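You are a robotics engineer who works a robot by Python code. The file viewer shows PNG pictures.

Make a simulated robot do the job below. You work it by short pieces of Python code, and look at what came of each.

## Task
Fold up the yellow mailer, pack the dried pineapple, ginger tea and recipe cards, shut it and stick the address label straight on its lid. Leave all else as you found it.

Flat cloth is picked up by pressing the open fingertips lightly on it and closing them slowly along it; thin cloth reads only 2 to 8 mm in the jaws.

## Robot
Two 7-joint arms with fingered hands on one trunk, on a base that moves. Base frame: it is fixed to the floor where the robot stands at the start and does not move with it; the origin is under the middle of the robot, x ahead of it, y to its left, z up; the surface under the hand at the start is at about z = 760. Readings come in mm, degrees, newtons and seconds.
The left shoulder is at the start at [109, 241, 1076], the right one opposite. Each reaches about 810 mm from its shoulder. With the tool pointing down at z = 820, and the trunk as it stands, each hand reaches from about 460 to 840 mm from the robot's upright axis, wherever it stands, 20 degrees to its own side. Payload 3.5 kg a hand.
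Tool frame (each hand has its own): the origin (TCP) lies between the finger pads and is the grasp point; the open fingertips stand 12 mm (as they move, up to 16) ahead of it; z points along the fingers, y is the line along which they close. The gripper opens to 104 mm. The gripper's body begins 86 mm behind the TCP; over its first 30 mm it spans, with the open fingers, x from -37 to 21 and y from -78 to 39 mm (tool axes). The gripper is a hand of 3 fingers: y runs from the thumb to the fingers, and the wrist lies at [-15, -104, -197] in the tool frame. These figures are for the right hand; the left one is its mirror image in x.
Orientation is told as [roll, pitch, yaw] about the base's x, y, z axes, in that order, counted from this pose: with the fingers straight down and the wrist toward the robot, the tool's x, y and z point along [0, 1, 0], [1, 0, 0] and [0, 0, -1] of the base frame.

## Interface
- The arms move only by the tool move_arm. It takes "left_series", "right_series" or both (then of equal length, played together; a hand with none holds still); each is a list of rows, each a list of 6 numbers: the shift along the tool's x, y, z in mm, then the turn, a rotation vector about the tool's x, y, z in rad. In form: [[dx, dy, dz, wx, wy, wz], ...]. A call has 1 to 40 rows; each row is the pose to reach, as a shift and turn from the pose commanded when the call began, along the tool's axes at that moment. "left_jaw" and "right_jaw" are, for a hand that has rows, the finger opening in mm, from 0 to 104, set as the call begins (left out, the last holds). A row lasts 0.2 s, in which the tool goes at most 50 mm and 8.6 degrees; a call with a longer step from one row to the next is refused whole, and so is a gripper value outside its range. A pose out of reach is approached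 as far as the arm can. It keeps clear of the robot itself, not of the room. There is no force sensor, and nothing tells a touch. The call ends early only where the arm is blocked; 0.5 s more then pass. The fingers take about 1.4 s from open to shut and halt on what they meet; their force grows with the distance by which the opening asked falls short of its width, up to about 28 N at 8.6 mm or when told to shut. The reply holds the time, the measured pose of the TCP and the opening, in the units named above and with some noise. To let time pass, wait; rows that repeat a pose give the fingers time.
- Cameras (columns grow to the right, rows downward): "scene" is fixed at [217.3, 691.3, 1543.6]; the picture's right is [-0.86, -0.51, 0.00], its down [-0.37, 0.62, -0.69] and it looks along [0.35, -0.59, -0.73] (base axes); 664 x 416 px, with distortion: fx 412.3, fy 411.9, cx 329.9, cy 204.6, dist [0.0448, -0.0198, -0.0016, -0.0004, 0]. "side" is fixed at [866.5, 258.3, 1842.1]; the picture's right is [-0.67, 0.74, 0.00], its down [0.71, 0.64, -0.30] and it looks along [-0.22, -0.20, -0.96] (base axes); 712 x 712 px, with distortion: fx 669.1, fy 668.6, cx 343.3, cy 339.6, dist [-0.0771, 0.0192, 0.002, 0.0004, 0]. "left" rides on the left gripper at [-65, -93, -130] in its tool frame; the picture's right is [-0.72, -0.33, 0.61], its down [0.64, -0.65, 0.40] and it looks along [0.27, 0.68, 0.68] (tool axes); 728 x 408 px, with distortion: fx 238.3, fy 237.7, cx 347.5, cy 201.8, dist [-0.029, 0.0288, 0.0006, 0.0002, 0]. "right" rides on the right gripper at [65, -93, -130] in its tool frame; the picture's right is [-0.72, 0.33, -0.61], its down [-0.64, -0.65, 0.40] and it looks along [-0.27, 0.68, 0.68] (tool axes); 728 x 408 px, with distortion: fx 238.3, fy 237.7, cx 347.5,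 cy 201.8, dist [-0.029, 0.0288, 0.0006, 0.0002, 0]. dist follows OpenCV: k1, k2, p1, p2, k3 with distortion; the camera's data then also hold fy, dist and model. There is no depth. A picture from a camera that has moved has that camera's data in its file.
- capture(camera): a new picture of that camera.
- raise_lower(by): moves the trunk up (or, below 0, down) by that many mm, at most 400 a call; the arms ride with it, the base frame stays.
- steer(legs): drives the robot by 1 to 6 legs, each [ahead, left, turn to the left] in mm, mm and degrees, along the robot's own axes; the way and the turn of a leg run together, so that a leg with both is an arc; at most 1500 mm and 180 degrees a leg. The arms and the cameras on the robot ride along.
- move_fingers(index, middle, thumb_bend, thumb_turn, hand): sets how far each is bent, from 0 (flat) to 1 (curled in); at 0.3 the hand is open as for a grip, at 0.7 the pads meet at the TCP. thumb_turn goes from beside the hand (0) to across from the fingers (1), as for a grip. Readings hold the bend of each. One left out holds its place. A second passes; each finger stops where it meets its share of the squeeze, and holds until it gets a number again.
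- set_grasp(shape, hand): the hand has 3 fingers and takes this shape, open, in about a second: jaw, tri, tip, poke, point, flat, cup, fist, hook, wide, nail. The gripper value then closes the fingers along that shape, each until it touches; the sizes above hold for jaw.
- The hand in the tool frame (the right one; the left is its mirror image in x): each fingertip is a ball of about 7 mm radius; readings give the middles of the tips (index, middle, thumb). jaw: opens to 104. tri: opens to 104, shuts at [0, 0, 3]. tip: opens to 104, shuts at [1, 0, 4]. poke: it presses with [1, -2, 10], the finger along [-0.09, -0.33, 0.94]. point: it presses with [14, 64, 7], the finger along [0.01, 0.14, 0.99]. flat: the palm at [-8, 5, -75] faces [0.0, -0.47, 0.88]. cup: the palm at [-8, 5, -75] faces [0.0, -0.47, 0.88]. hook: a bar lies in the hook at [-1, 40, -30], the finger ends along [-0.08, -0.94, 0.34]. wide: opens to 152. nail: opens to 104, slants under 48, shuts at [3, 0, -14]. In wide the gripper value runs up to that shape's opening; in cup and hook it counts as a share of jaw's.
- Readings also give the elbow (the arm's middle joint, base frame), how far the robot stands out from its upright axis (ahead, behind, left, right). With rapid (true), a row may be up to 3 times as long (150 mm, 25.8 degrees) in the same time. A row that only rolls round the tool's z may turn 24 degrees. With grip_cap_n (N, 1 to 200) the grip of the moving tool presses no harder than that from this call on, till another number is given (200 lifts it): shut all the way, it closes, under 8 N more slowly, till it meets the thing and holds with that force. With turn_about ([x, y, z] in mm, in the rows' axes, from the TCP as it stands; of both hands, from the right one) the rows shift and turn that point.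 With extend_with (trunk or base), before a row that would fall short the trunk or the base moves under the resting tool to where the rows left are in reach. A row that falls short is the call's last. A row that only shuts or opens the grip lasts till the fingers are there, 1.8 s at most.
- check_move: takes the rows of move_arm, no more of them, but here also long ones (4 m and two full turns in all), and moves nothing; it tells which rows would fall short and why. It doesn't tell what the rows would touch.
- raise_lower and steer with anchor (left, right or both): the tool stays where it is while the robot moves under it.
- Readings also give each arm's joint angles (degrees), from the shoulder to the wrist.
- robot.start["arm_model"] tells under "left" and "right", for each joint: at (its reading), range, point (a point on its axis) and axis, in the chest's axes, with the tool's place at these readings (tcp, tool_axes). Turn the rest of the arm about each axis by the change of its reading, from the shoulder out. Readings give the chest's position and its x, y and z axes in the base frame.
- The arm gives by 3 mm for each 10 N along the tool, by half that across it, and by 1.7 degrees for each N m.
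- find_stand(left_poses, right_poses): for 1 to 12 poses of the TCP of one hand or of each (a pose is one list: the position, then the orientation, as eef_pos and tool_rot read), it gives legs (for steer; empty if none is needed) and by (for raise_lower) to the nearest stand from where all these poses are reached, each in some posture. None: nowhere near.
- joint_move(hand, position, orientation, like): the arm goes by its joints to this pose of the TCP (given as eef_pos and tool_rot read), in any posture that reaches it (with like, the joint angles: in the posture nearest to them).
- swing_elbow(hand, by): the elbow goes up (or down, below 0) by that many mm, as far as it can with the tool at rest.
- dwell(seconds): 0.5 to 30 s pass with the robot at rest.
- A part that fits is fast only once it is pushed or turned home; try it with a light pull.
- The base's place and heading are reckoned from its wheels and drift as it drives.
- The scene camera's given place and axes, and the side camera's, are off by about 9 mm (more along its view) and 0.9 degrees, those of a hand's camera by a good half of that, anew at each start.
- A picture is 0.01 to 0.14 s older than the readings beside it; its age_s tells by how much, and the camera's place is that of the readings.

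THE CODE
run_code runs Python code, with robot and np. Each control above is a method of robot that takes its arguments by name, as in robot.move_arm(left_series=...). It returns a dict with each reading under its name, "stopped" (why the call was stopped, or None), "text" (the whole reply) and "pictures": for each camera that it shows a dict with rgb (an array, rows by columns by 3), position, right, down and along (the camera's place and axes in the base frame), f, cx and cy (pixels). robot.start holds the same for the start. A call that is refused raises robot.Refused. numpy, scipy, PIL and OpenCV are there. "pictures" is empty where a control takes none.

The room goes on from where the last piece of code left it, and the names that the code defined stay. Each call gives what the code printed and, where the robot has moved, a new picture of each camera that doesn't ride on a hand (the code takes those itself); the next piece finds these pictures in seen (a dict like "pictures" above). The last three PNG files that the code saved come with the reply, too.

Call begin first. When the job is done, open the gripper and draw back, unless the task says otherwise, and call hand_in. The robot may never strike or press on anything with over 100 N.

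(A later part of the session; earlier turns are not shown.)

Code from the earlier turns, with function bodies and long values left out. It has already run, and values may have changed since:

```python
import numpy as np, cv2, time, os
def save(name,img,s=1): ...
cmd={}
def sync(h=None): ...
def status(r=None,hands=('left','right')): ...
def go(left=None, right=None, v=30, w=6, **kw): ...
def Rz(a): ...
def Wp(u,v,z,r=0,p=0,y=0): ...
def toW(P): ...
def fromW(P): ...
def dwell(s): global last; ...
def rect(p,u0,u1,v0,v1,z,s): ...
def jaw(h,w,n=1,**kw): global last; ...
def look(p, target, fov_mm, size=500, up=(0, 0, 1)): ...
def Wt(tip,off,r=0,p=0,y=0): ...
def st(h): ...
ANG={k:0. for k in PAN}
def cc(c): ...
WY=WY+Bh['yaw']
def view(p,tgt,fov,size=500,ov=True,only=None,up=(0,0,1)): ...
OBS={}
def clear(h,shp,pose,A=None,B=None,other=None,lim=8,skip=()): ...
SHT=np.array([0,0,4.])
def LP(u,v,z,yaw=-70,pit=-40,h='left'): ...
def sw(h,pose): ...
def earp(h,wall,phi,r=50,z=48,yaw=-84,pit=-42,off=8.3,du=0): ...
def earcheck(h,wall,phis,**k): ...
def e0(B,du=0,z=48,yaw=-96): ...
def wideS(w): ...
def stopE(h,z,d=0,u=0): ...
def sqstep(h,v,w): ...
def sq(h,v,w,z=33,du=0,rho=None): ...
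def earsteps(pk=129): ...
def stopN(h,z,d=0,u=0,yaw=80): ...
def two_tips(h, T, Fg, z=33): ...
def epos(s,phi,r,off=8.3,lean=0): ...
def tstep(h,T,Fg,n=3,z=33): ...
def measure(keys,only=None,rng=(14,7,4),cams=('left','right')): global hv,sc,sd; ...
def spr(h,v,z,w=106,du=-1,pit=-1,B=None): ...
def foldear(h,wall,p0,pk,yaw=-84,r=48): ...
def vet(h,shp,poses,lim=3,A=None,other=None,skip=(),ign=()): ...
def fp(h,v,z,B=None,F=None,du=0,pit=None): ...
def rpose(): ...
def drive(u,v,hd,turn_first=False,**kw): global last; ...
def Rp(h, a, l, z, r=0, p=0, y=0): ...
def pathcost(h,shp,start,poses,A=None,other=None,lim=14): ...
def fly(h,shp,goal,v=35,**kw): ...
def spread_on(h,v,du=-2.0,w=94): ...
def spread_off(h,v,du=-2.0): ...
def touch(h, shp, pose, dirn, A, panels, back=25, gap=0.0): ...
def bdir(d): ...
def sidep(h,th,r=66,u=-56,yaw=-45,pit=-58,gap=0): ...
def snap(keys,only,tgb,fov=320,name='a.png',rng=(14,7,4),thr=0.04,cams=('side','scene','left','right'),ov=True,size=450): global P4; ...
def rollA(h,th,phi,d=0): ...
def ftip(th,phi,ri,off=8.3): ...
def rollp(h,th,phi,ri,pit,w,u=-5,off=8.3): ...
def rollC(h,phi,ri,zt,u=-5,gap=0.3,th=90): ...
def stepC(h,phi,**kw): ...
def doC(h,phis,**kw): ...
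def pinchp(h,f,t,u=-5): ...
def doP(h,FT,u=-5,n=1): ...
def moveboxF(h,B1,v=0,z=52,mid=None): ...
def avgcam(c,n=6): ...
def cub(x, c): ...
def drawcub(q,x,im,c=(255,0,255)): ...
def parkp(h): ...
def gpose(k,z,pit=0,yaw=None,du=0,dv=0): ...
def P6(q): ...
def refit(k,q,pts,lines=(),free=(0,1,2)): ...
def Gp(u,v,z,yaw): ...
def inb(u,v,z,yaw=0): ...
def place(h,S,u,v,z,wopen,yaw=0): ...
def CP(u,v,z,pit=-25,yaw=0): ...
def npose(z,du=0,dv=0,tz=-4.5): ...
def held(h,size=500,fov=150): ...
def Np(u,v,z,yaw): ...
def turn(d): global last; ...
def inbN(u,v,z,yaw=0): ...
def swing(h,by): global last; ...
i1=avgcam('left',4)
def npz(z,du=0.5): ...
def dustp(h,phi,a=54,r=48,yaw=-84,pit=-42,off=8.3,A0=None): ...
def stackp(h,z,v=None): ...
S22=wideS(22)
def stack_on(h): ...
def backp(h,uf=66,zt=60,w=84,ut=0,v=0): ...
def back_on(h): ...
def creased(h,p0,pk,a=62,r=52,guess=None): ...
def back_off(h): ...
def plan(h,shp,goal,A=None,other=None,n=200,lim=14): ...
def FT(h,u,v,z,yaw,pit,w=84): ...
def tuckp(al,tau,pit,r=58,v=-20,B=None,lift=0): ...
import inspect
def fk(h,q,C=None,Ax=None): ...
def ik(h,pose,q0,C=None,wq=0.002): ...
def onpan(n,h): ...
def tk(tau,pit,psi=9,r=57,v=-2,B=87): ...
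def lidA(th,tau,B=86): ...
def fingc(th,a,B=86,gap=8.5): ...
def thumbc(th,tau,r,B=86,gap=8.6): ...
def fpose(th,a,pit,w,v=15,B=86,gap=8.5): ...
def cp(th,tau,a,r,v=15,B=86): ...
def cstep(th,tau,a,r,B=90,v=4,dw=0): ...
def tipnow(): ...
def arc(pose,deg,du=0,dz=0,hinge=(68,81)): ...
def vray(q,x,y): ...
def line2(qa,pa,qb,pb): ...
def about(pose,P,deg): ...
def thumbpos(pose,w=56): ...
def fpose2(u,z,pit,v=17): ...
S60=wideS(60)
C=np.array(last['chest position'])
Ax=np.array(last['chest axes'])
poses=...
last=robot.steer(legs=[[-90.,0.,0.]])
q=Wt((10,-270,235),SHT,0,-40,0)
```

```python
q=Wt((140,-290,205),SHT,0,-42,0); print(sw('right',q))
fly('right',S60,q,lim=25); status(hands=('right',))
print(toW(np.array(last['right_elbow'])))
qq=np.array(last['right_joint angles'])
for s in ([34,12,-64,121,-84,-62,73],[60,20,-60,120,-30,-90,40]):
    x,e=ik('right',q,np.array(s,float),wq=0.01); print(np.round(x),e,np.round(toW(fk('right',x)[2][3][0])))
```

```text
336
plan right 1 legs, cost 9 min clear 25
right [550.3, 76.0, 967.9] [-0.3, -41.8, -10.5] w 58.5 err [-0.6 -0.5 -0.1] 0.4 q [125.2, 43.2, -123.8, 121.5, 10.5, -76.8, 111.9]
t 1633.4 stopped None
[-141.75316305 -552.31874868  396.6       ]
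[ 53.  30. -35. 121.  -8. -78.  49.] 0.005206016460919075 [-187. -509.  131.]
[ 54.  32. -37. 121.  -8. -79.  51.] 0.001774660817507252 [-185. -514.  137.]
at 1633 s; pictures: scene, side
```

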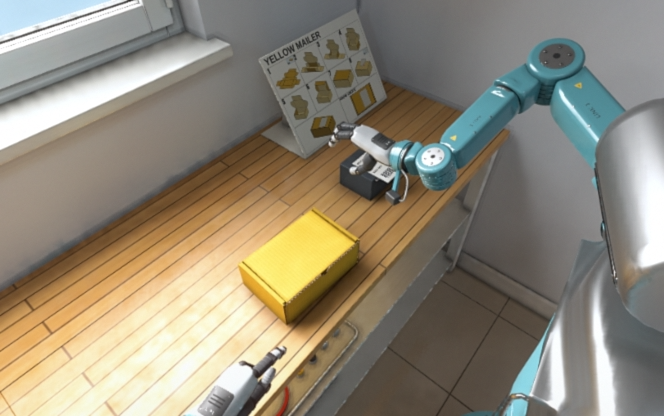

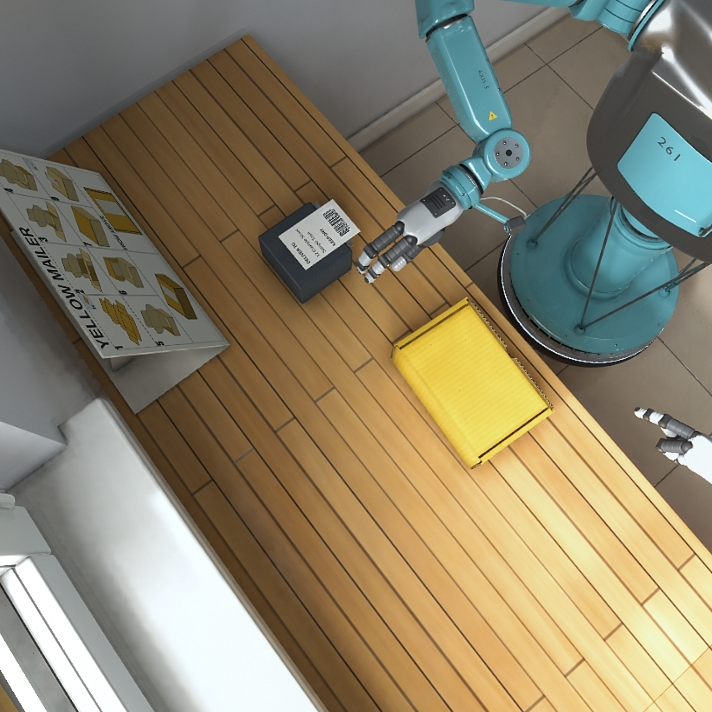

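```python
last=robot.swing_elbow(hand='right',by=-240.); print(last['stopped'],last['right_joint angles'],toW(np.array(last['right_elbow'])))
q1=Wt((75,-400,175),SHT,0,-50,0); q2=Wt((50,-455,150),SHT,0,-55,0); print(sw('right',q1),sw('right',q2))
if vet('right',S60,[q1,q2],lim=20):
    go(right=q1,v=20); i0=avgcam('right',3)
    go(right=q2,v=20); dwell(0.5); i1=avgcam('right',4); status(hands=('right',))
    save('a.png',np.hstack([view(i,(130,-440,75),220,640,ov=False) for i in (i0,i1)]+[view(avgcam('scene'),(130,-440,75),220,640,ov=False)]))
    save('b.png',cv2.resize(i1['rgb'],None,fx=2,fy=2,interpolation=cv2.INTER_CUBIC))
```

```text
None [56.7, 35.4, -41.4, 121.2, -6.8, -78.4, 55.6] [-182.64610305 -530.35838761  152.8       ]
268 273
right 11 rows {} OK
right [429.9, -67.4, 909.9] [0.0, -55.0, -10.8] w 58.5 err [-0.8  1.  -2.4] 0.1 q [1.0, 76.1, -17.0, 135.6, -40.2, -57.3, 103.1]
t 1639.3 stopped None
at 1639 s; pictures: scene, side, a.png, b.png
```

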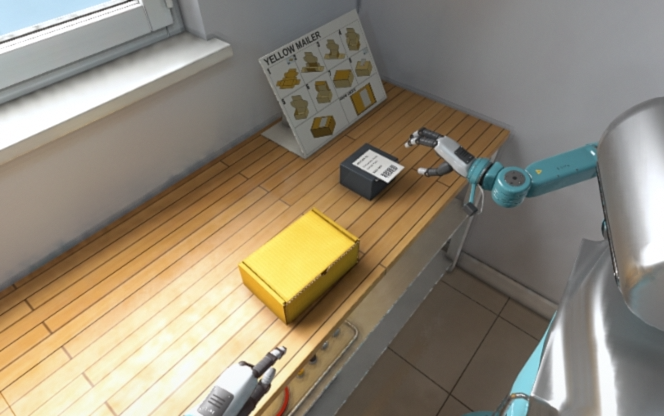

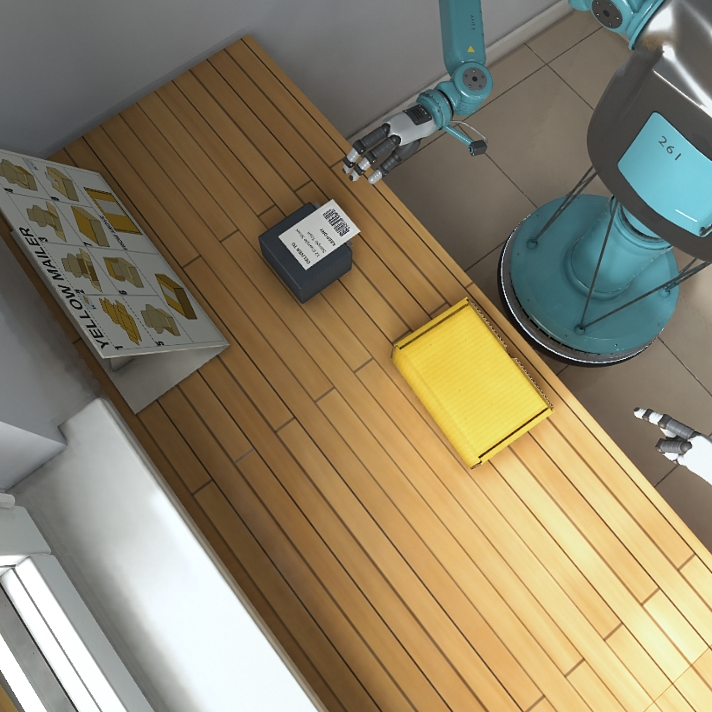

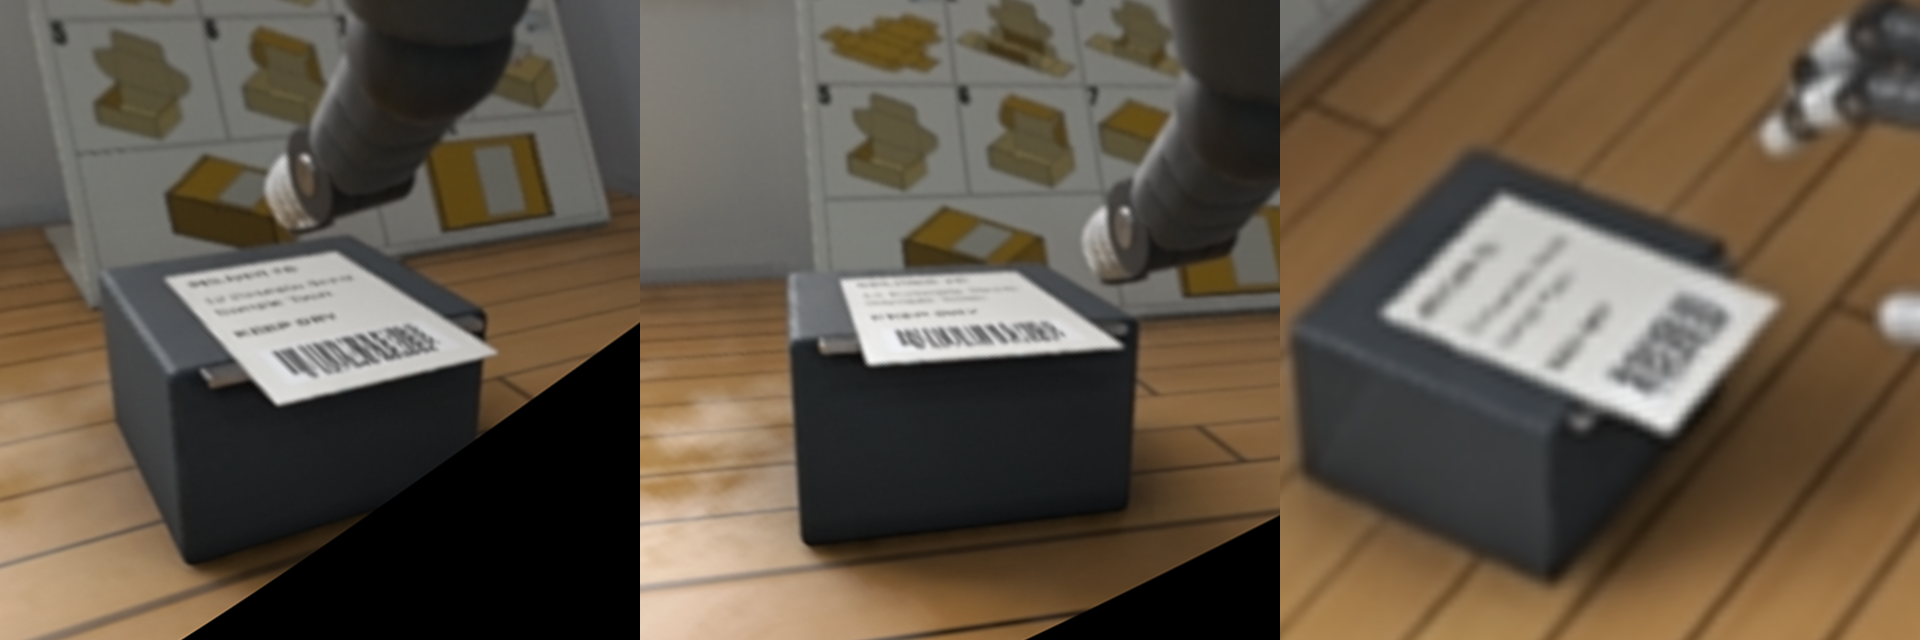

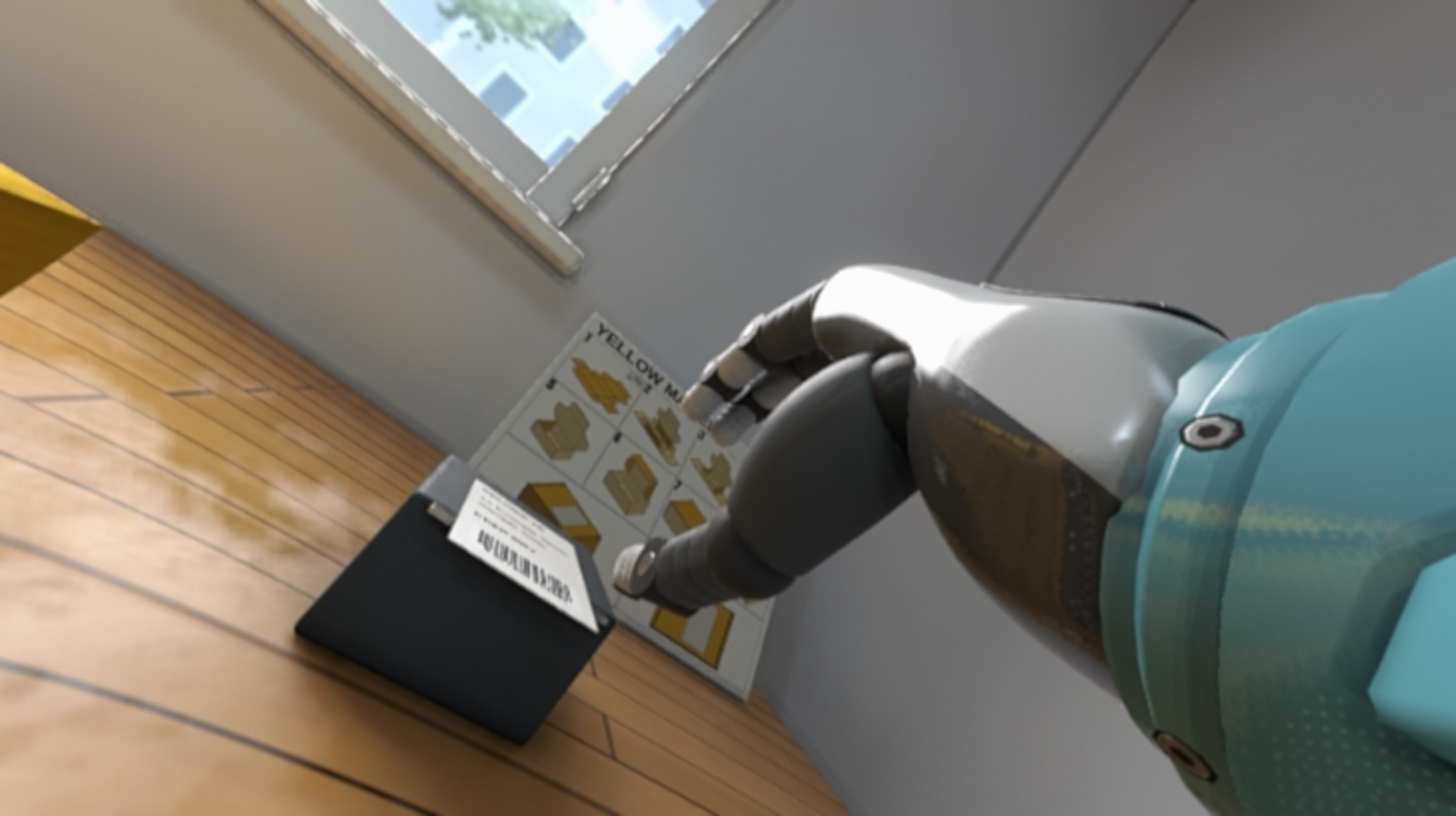

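```python
T0=fromW((130,-440,75))
V0=look(i0,T0,220,640); V1=look(i1,T0,220,640); sc=avgcam('scene'); V2=look(sc,T0,220,640); sd=avgcam('side'); V3=look(sd,T0,220,640,up=Rz(WY)@[1,0,0])
def tri2(obs):
    A=np.zeros((3,3));b=np.zeros(3)
    for q,(x,y) in obs:
        d=vray(q,x,y); M=np.eye(3)-np.outer(d,d); w=1/np.linalg.norm(q['position']-T0)**2; A+=w*M; b+=w*M@q['position']
    P=np.linalg.solve(A,b); return np.round(toW(P),1),[round(float(np.linalg.norm(np.cross(P-q['position'],vray(q,*p)))),1) for q,p in obs]
C0=[(278,404),(497,352),(165,277),(333,252),(205,380),(180,378),(187,564)]; C1=[(227,365),(484,349),(199,279),(376,271),(181,346),(157,342),(163,546)]; C2=[(388,437),(502,300),(102,317),(225,192)]
for k,n in enumerate(['NL','NR','FL','FR','bar','dispTL','dispBL']):
    print(n,tri2([(V0,C0[k]),(V1,C1[k])]), tri2([(V0,C0[k]),(V1,C1[k]),(V2,C2[k])]) if k<4 else '')
save('a.png',V3['rgb'])
```

```text
NL (array([  77.4, -404. ,   77.8]), [0.6, 0.6]) (array([  78.6, -404.2,   77.2]), [0.6, 0.7, 3.5])
NR (array([  83. , -479.8,   76. ]), [0.7, 0.7]) (array([  82.2, -479.4,   76.3]), [0.8, 0.7, 1.5])
FL (array([ 186.5, -400.9,   78.5]), [0.7, 0.7]) (array([ 190.8, -401.3,   77.3]), [0.9, 0.8, 2.7])
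FR (array([ 193.7, -475.9,   76.9]), [1.4, 1.4]) (array([ 193.8, -476. ,   76.9]), [1.5, 1.3, 2.7])
bar (array([ 104.3, -391.9,   75.4]), [1.0, 1.0]) 
dispTL (array([ 106.1, -384.9,   76.6]), [0.9, 0.9]) 
dispBL (array([ 110.8, -383.2,    5.2]), [0.5, 0.4])
at 1639 s; pictures: a.png
```

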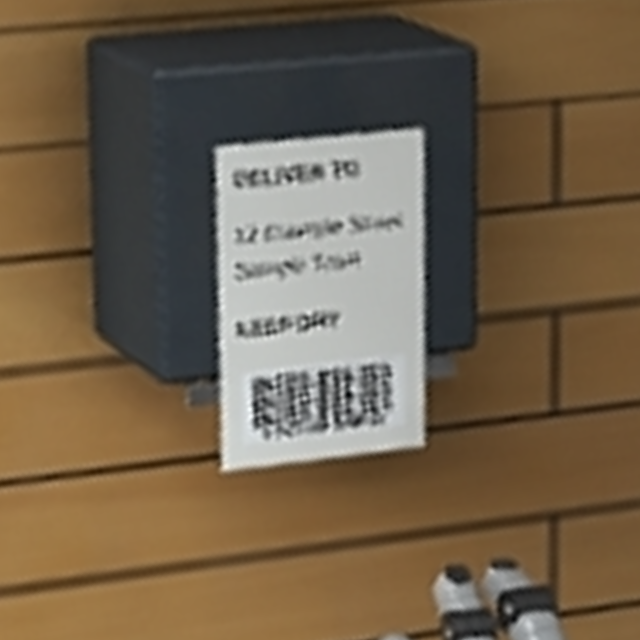

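```python
OBS['disp']=(fromW((163,-441,38)),np.array([58.,60,38.5]),WY+2)
LYAW=2.2
def labp(u,z,v=-441.5,pit=-72,yaw=LYAW): return Wt((u,v,z),(-1.5,-1.2,3.5),0,pit,yaw)
jaw('right',30); dwell(0.5); S30=wideS(30)
Q=[labp(45,110,pit=-62),labp(52,78),labp(80,77.5)]
print([sw('right',q) for q in Q])
if vet('right',S30,Q+[labp(92,77.5)],lim=15):
    go(right=Q,v=10,w=4); dwell(0.5); st('right'); status(hands=('right',))
    i2=avgcam('right',3)
    save('a.png',np.hstack([view(i2,(95,-440,77),150,640,ov=False),view(avgcam('scene'),(95,-440,77),200,640,ov=False),view(avgcam('side'),(95,-440,77),200,640,ov=False,up=Rz(WY)@[1,0,0])]))
```

```text
[308, 367, 385]
right 8 rows {'disp:ttip': (13.1, 7)} OK
right tips [[86.3, -434.3, 98.3], [85.3, -451.0, 97.6], [71.1, -439.8, 56.3]] err [-1.3 -0.6 -1.5] 0.2 loc [[6.0, 22.5, 4.1], [-10.6, 21.3, 2.7], [1.0, -22.2, 2.5]] w 28.1
right [461.8, -59.8, 838.2] [0.7, -71.9, -9.3] w 28.1 err [-1.4 -0.3 -1.5] 0.2 q [8.4, 51.9, -29.0, 108.4, -88.5, -50.5, 128.2]
t 1644.5 stopped None
at 1644 s; pictures: scene, side, a.png
```

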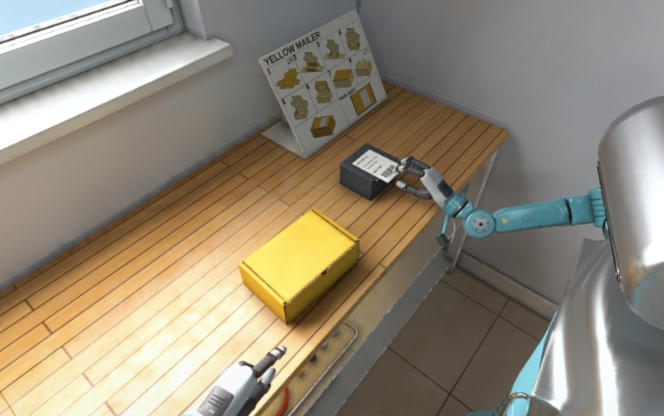

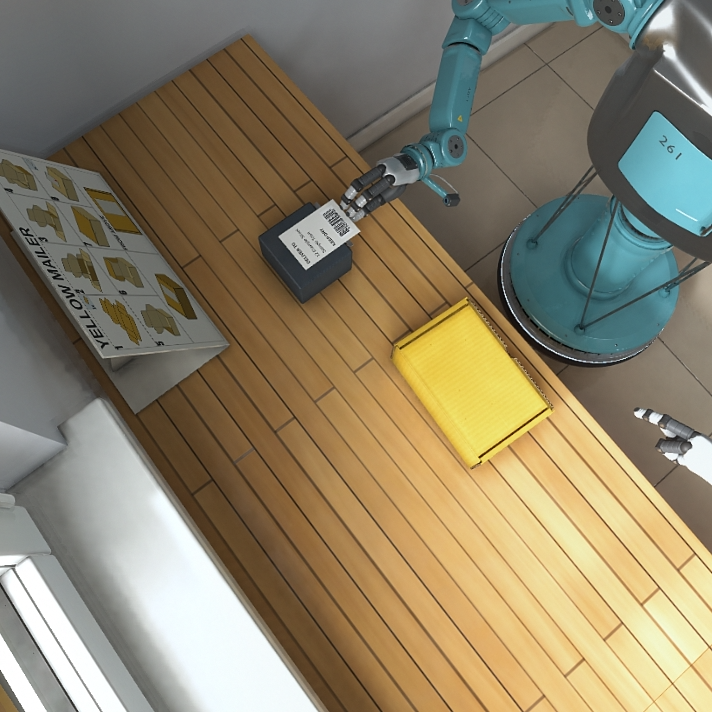

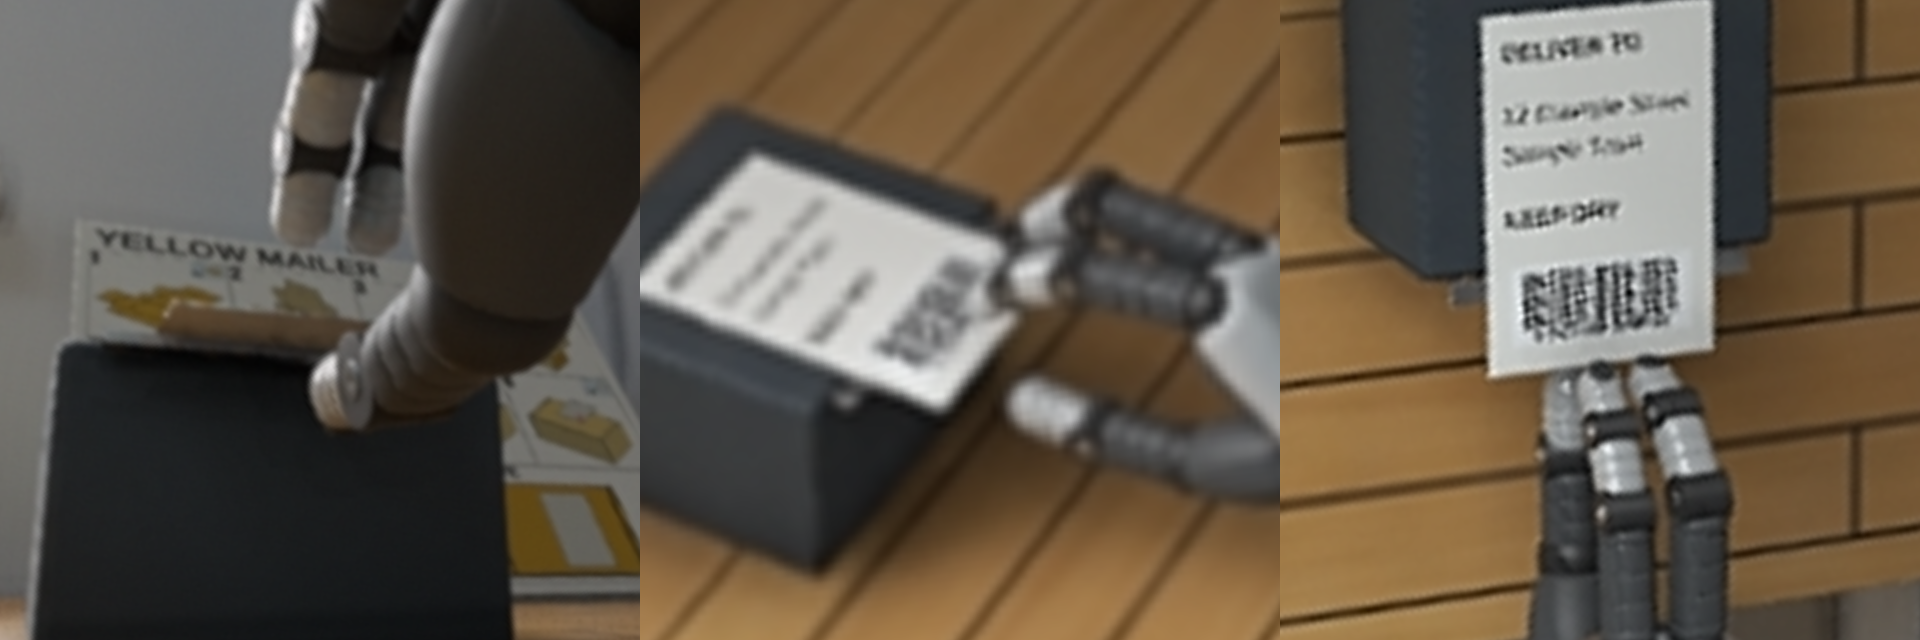

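```python
V4=look(i2,fromW((95,-440,77)),150,640)
print(tri2([(V0,C0[0]),(V1,C1[0]),(V4,(172,302))]))
PNL=tri2([(V0,C0[0]),(V1,C1[0]),(V4,(172,302))])[0]
zl=float(PNL[2])-0.8
go(right=labp(PNL[0]+2+13.5,zl+0.8),v=4); dwell(0.5); st('right')
jaw('right',12,grip_cap_n=14); dwell(0.6); st('right')
jaw('right',0,grip_cap_n=14); dwell(0.8); st('right')
i3=avgcam('right',3)
save('a.png',np.hstack([view(i3,(95,-440,77),150,640,ov=False),view(avgcam('scene'),(115,-440,77),200,640,ov=False),view(avgcam('side'),(115,-440,77),200,640,ov=False,up=Rz(WY)@[1,0,0])]))
```

```text
(array([  83.1, -404.6,   75. ]), [1.4, 1.3, 0.9])
right tips [[105.2, -434.5, 95.5], [104.1, -451.1, 94.8], [90.0, -439.9, 53.5]] err [-1.1 -0.7 -1.8] 0.2 loc [[6.0, 22.5, 4.1], [-10.6, 21.3, 2.7], [1.0, -22.2, 2.5]] w 28.1
right tips [[101.7, -434.0, 86.6], [102.9, -452.7, 87.1], [92.7, -440.9, 60.4]] err [-1.1 -0.8 -1.7] 0.2 loc [[6.7, 12.8, 3.6], [-12.1, 13.5, 3.9], [0.0, -14.9, 2.9]] w 11.6
right tips [[101.1, -434.1, 80.7], [100.8, -450.5, 81.1], [95.7, -440.3, 70.1]] err [ 0.1 -0.3 -0.9] 0.3 loc [[6.1, 5.9, 4.0], [-10.3, 6.1, 3.1], [0.1, -5.9, 2.0]] w 1.2
at 1650 s; pictures: scene, side, a.png
```

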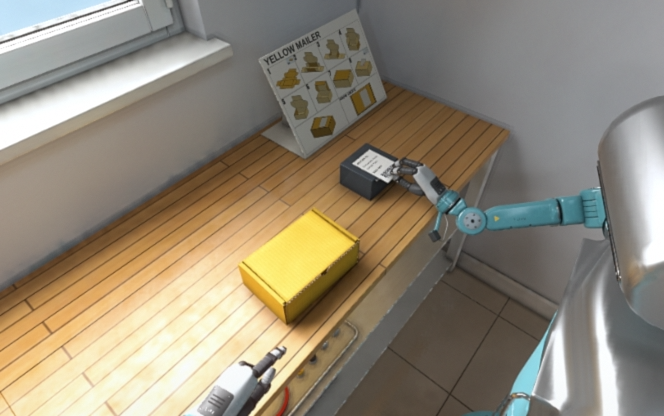

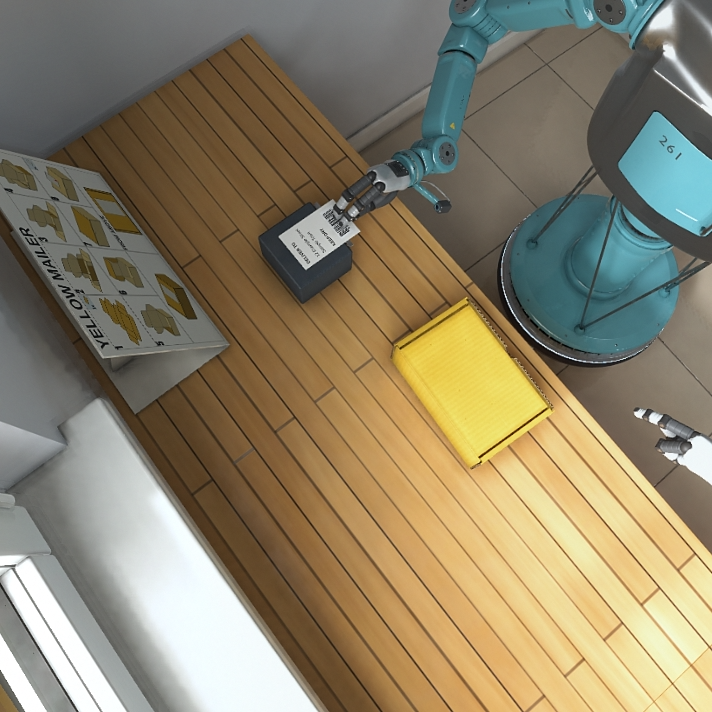

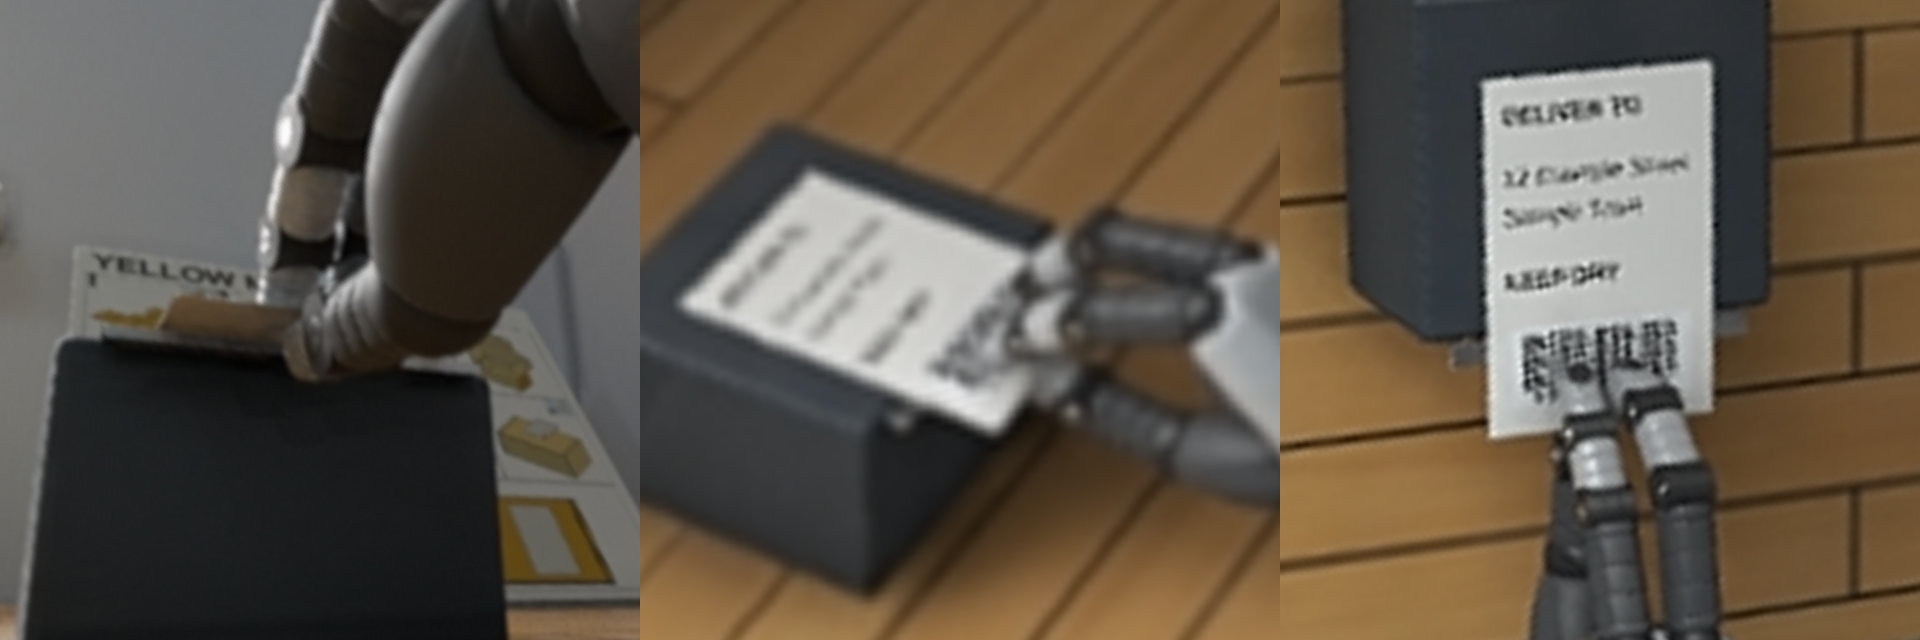

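```python
p0,R0_=cmd['right']; WD=lambda d:Rz(WY)@np.array(d,float)
ims=[]
for d in ([-2,0,8],[-6,0,18]):
    go(right=(p0+WD(d),R0_),v=2); dwell(0.5); st('right')
    ims.append(np.hstack([view(avgcam('right',2),(105,-440,85),170,480,ov=False),view(avgcam('scene',3),(125,-440,85),200,480,ov=False),view(avgcam('side',3),(125,-440,85),200,480,ov=False,up=Rz(WY)@[1,0,0])]))
save('a.png',np.vstack(ims))
```

```text
right tips [[97.9, -433.3, 86.9], [98.7, -449.7, 88.6], [93.5, -439.2, 79.1]] err [-0.1  0.5 -1.4] 0.2 loc [[6.1, 4.4, 3.5], [-10.3, 6.1, 3.1], [0.4, -4.5, 1.5]] w 1.1
right tips [[93.5, -433.3, 94.6], [94.3, -449.6, 96.3], [89.1, -439.1, 86.8]] err [-0.5  0.6 -3.7] 0.2 loc [[6.1, 4.4, 3.5], [-10.3, 6.1, 3.1], [0.4, -4.5, 1.5]] w 1.1
at 1654 s; pictures: scene, side, a.png
```

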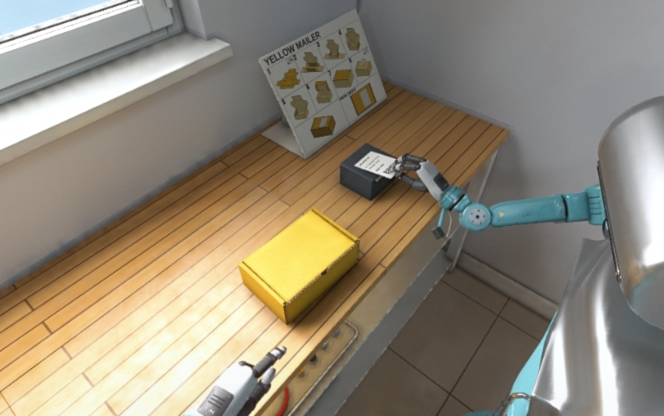

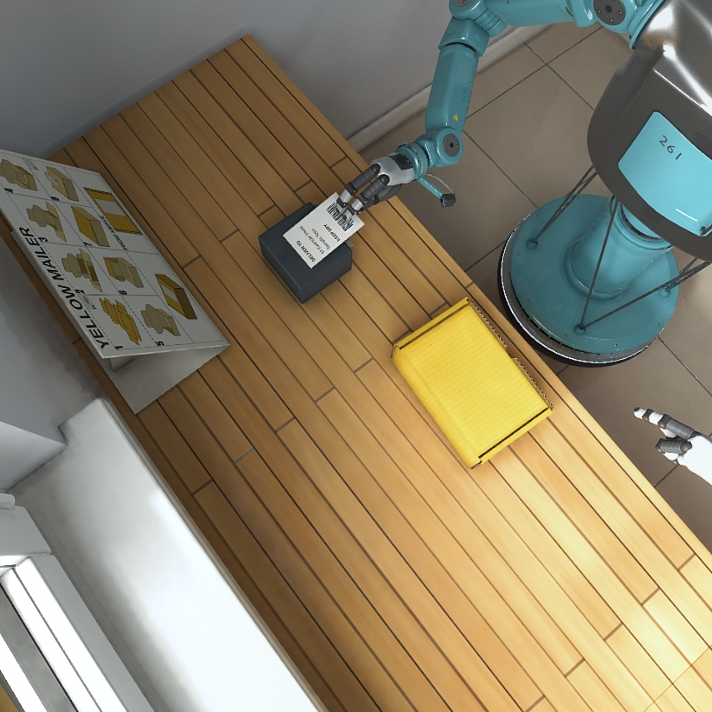

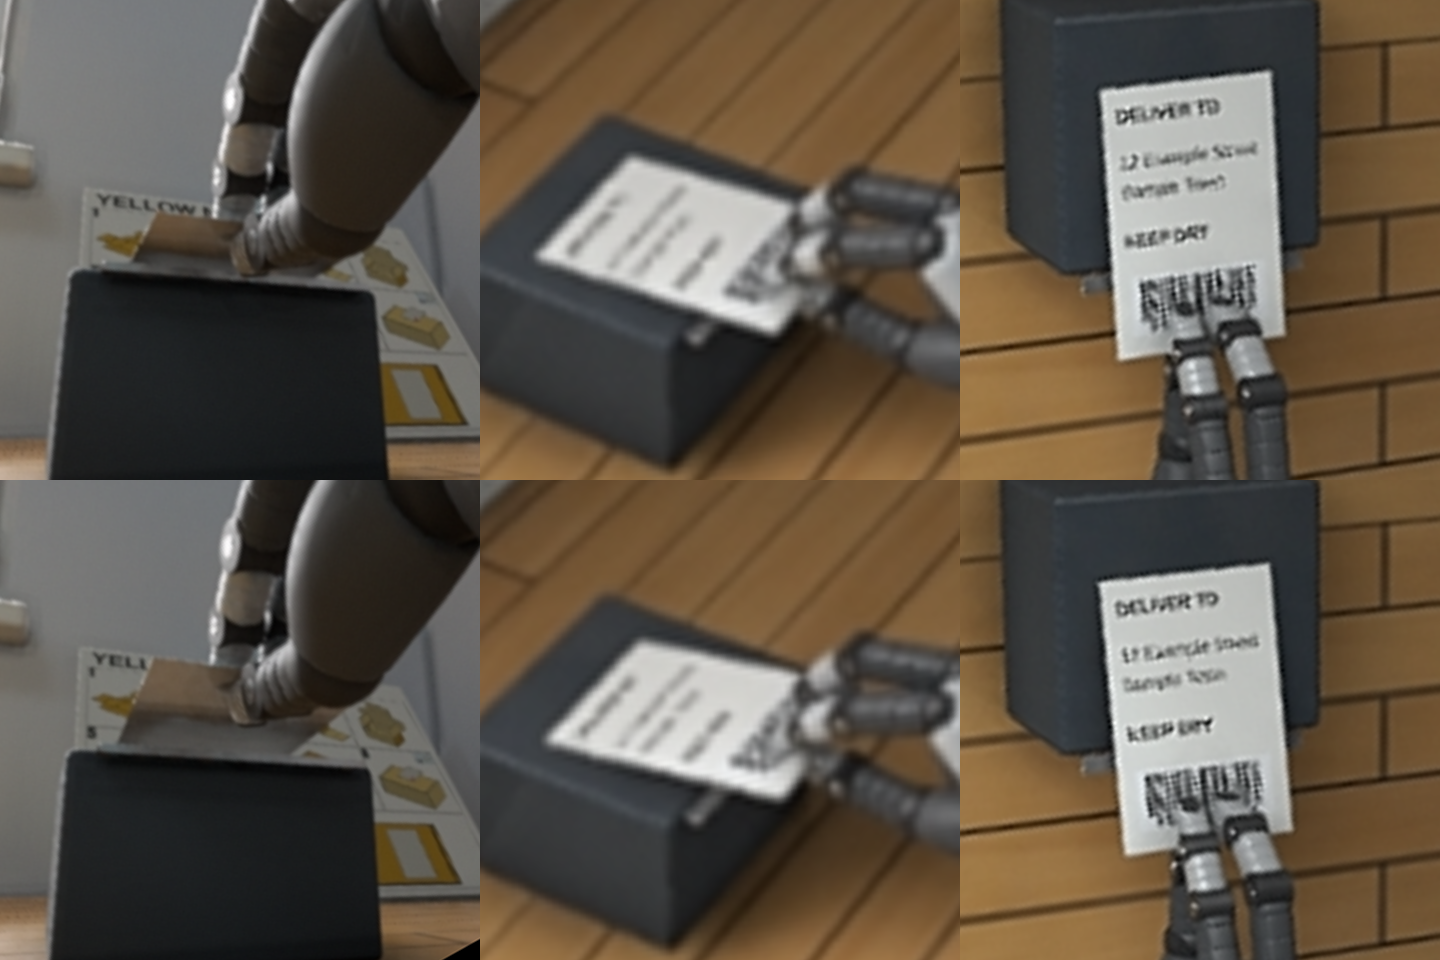

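```python
ims=[]
for d in ([-10,0,40],[-14,0,75]):
    go(right=(p0+WD(d),R0_),v=4); dwell(0.7); st('right')
    t=(125,-440,70+d[2]*0.8)
    LI={c:avgcam(c,3) for c in ('right','scene','side')}
    ims.append(np.hstack([view(LI['right'],t,200,480,ov=False),view(LI['scene'],t,220,480,ov=False),view(LI['side'],t,220,480,ov=False,up=Rz(WY)@[1,0,0])]))
save('a.png',np.vstack(ims))
```

```text
right tips [[90.0, -433.0, 118.8], [90.8, -449.4, 120.5], [85.6, -438.9, 111.0]] err [-0.   0.8 -1.5] 0.3 loc [[6.1, 4.4, 3.5], [-10.3, 6.1, 3.1], [0.4, -4.5, 1.5]] w 1.1
right tips [[84.8, -433.6, 153.2], [85.5, -450.0, 154.9], [80.3, -439.5, 145.4]] err [-1.3  0.2 -2.1] 0.3 loc [[6.1, 4.4, 3.5], [-10.3, 6.1, 3.1], [0.4, -4.5, 1.5]] w 1.1
at 1659 s; pictures: scene, side, a.png
```

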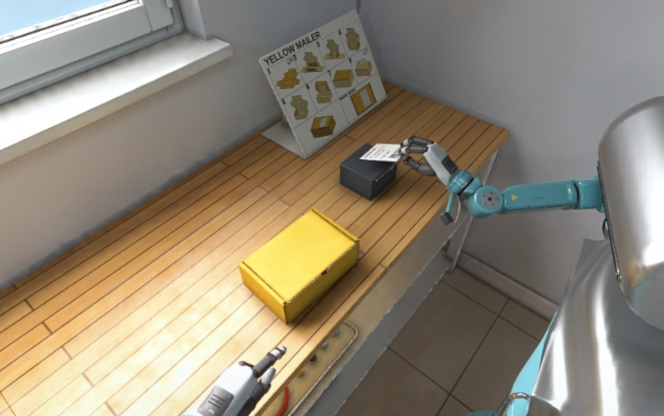

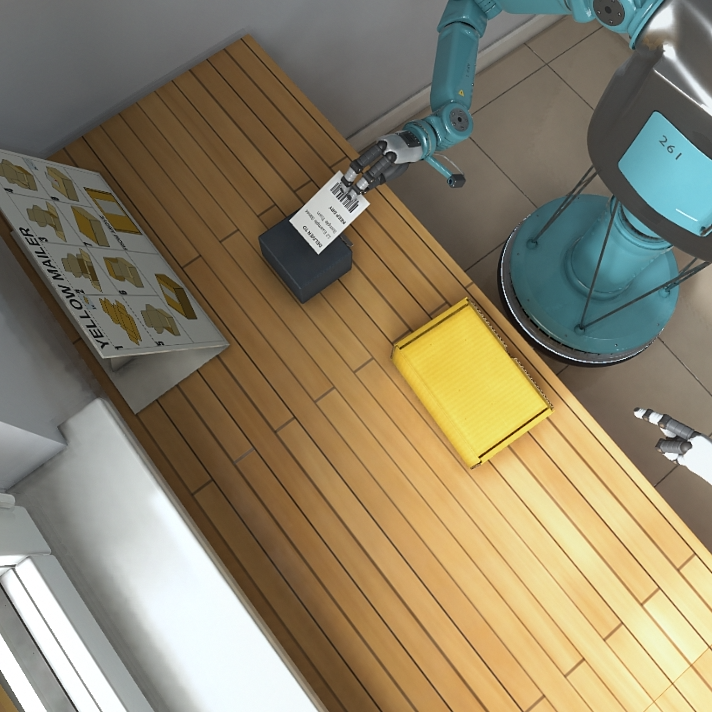

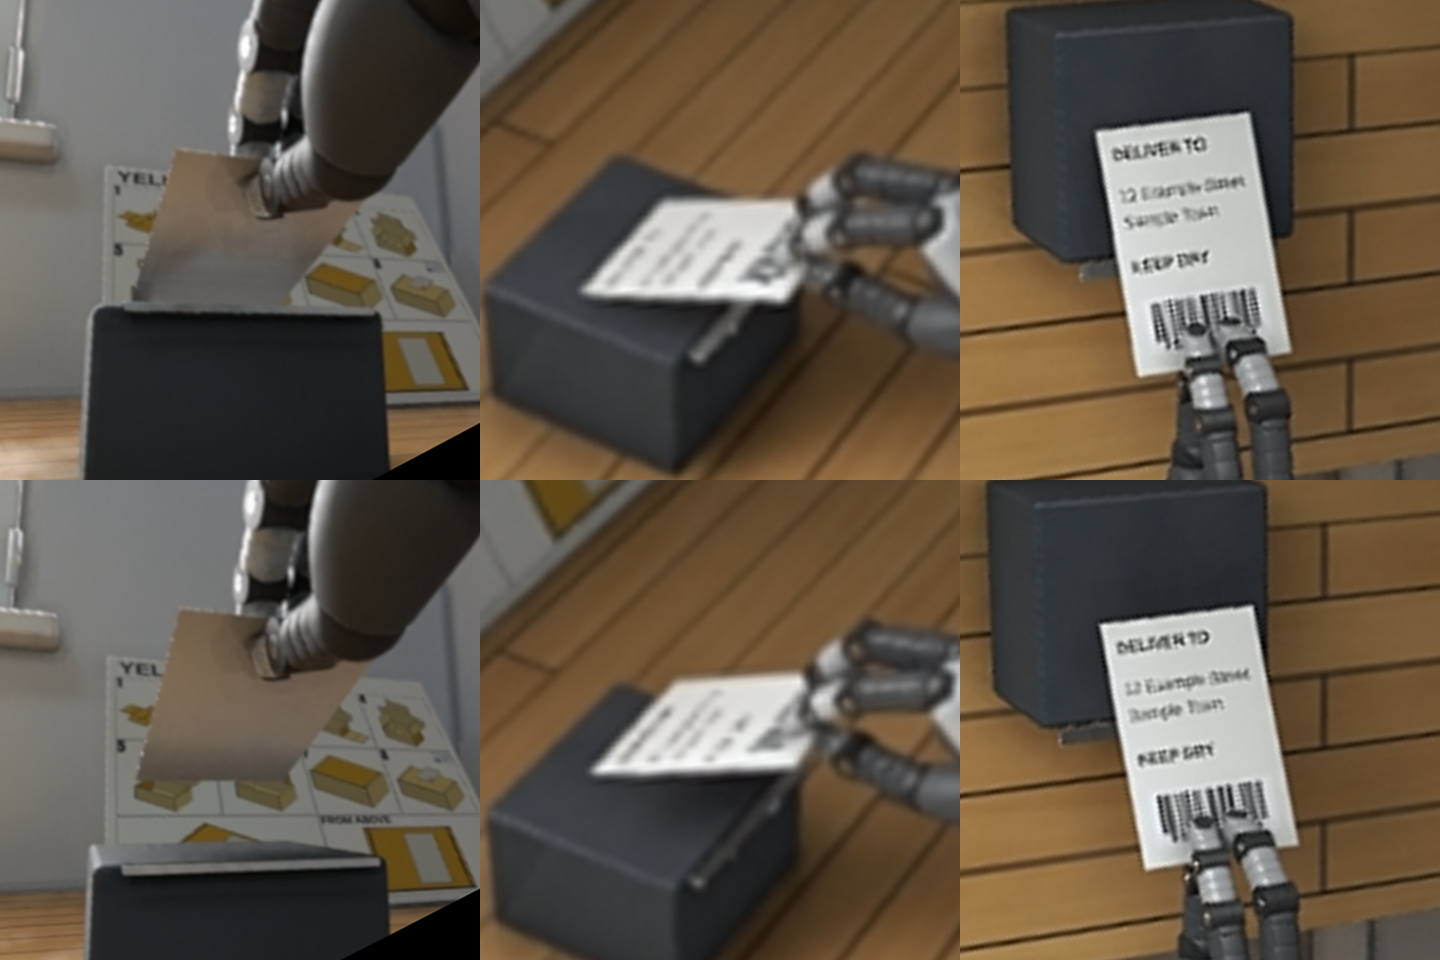

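```python
Q=[labp(80,178),labp(70,178,v=-280,yaw=0),labp(56,170,v=-118,yaw=-2)]
print([sw('right',q) for q in Q])
if vet('right',wideS(1),Q,lim=20,other=('point',cmd['left'])):
    go(right=Q,v=14,w=3); dwell(0.7); status()
    P4={c:avgcam(c,3) for c in ('side','scene','left','right')}
    t=(95,-110,110)
    save('a.png',np.hstack([view(P4[c],t,300,480,ov=True,only=['base','F','B','lid','SL','SR'],up=(Rz(WY)@[1,0,0] if c=='side' else (0,0,1))) for c in P4]))
```

```text
[319, 321, 404]
right 20 rows {} OK
left [445.1, 540.9, 861.0] [0.0, -29.0, -85.3] w 0.2 err [-0.7  0.1  0.8] 0.0 q [62.3, 64.6, -53.3, 88.7, 138.1, -64.6, -80.6]
right [500.8, 263.7, 929.8] [0.5, -72.1, -13.5] w 0.0 err [-0.2  0.8 -2.4] 0.2 q [34.1, 2.1, -54.9, 103.6, -82.0, -65.2, 73.2]
t 1665.6 stopped None
at 1666 s; pictures: scene, side, a.png
```

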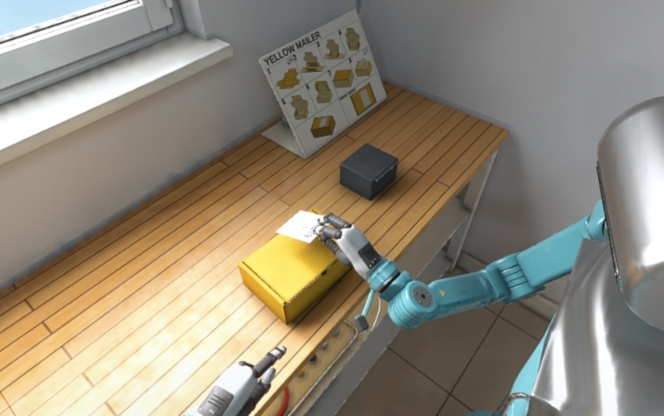

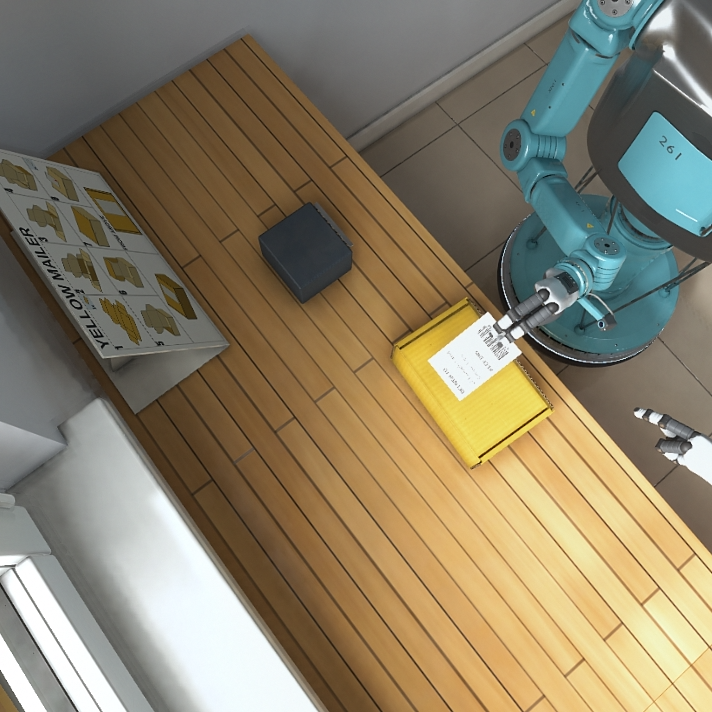

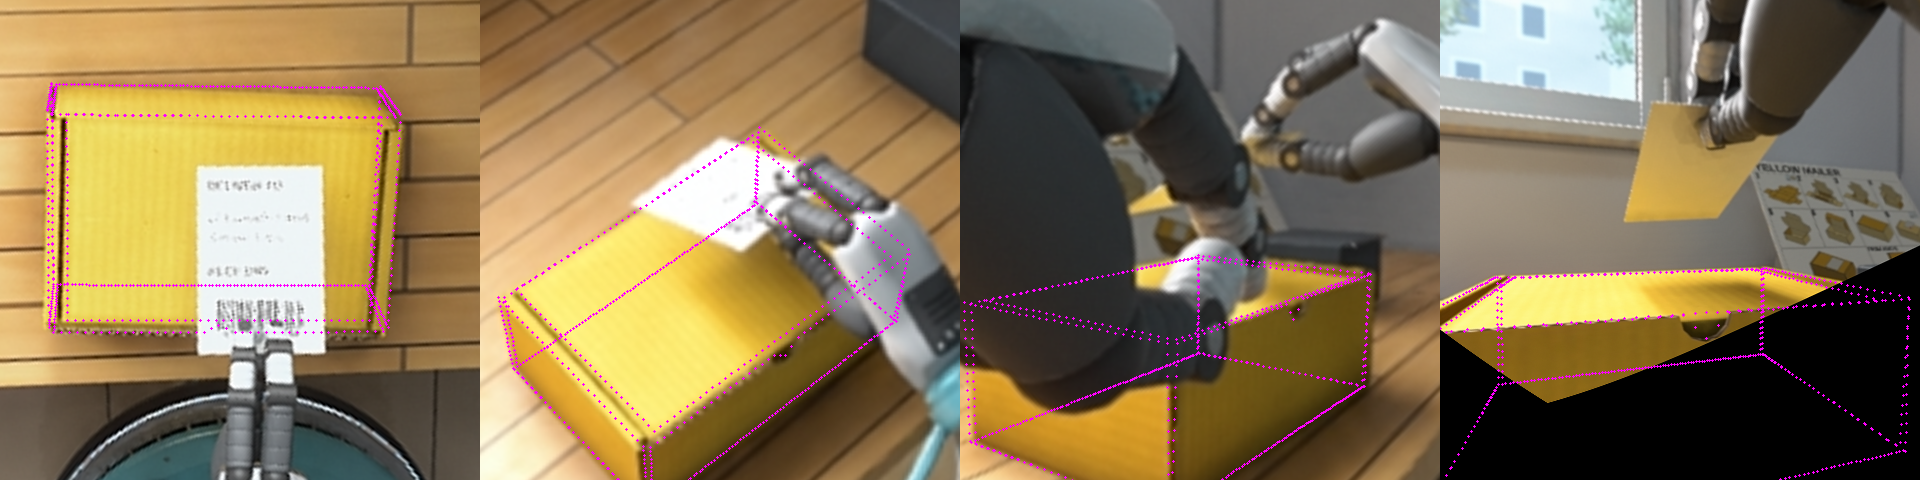

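```python
P4={c:avgcam(c,6) for c in ('side','scene','left','right')}
im,_=rect(P4['side'],0,200,-230,40,82,4); 
T1=fromW((100,-115,140))
W_={c:look(P4[c],T1,200,640,up=(Rz(WY)@[1,0,0] if c=='side' else (0,0,1))) for c in ('side','scene','right')}
save('a.png',im); save('b.png',np.hstack([W_[c]['rgb'] for c in W_]))
```

```text
at 1666 s; pictures: a.png, b.png
```

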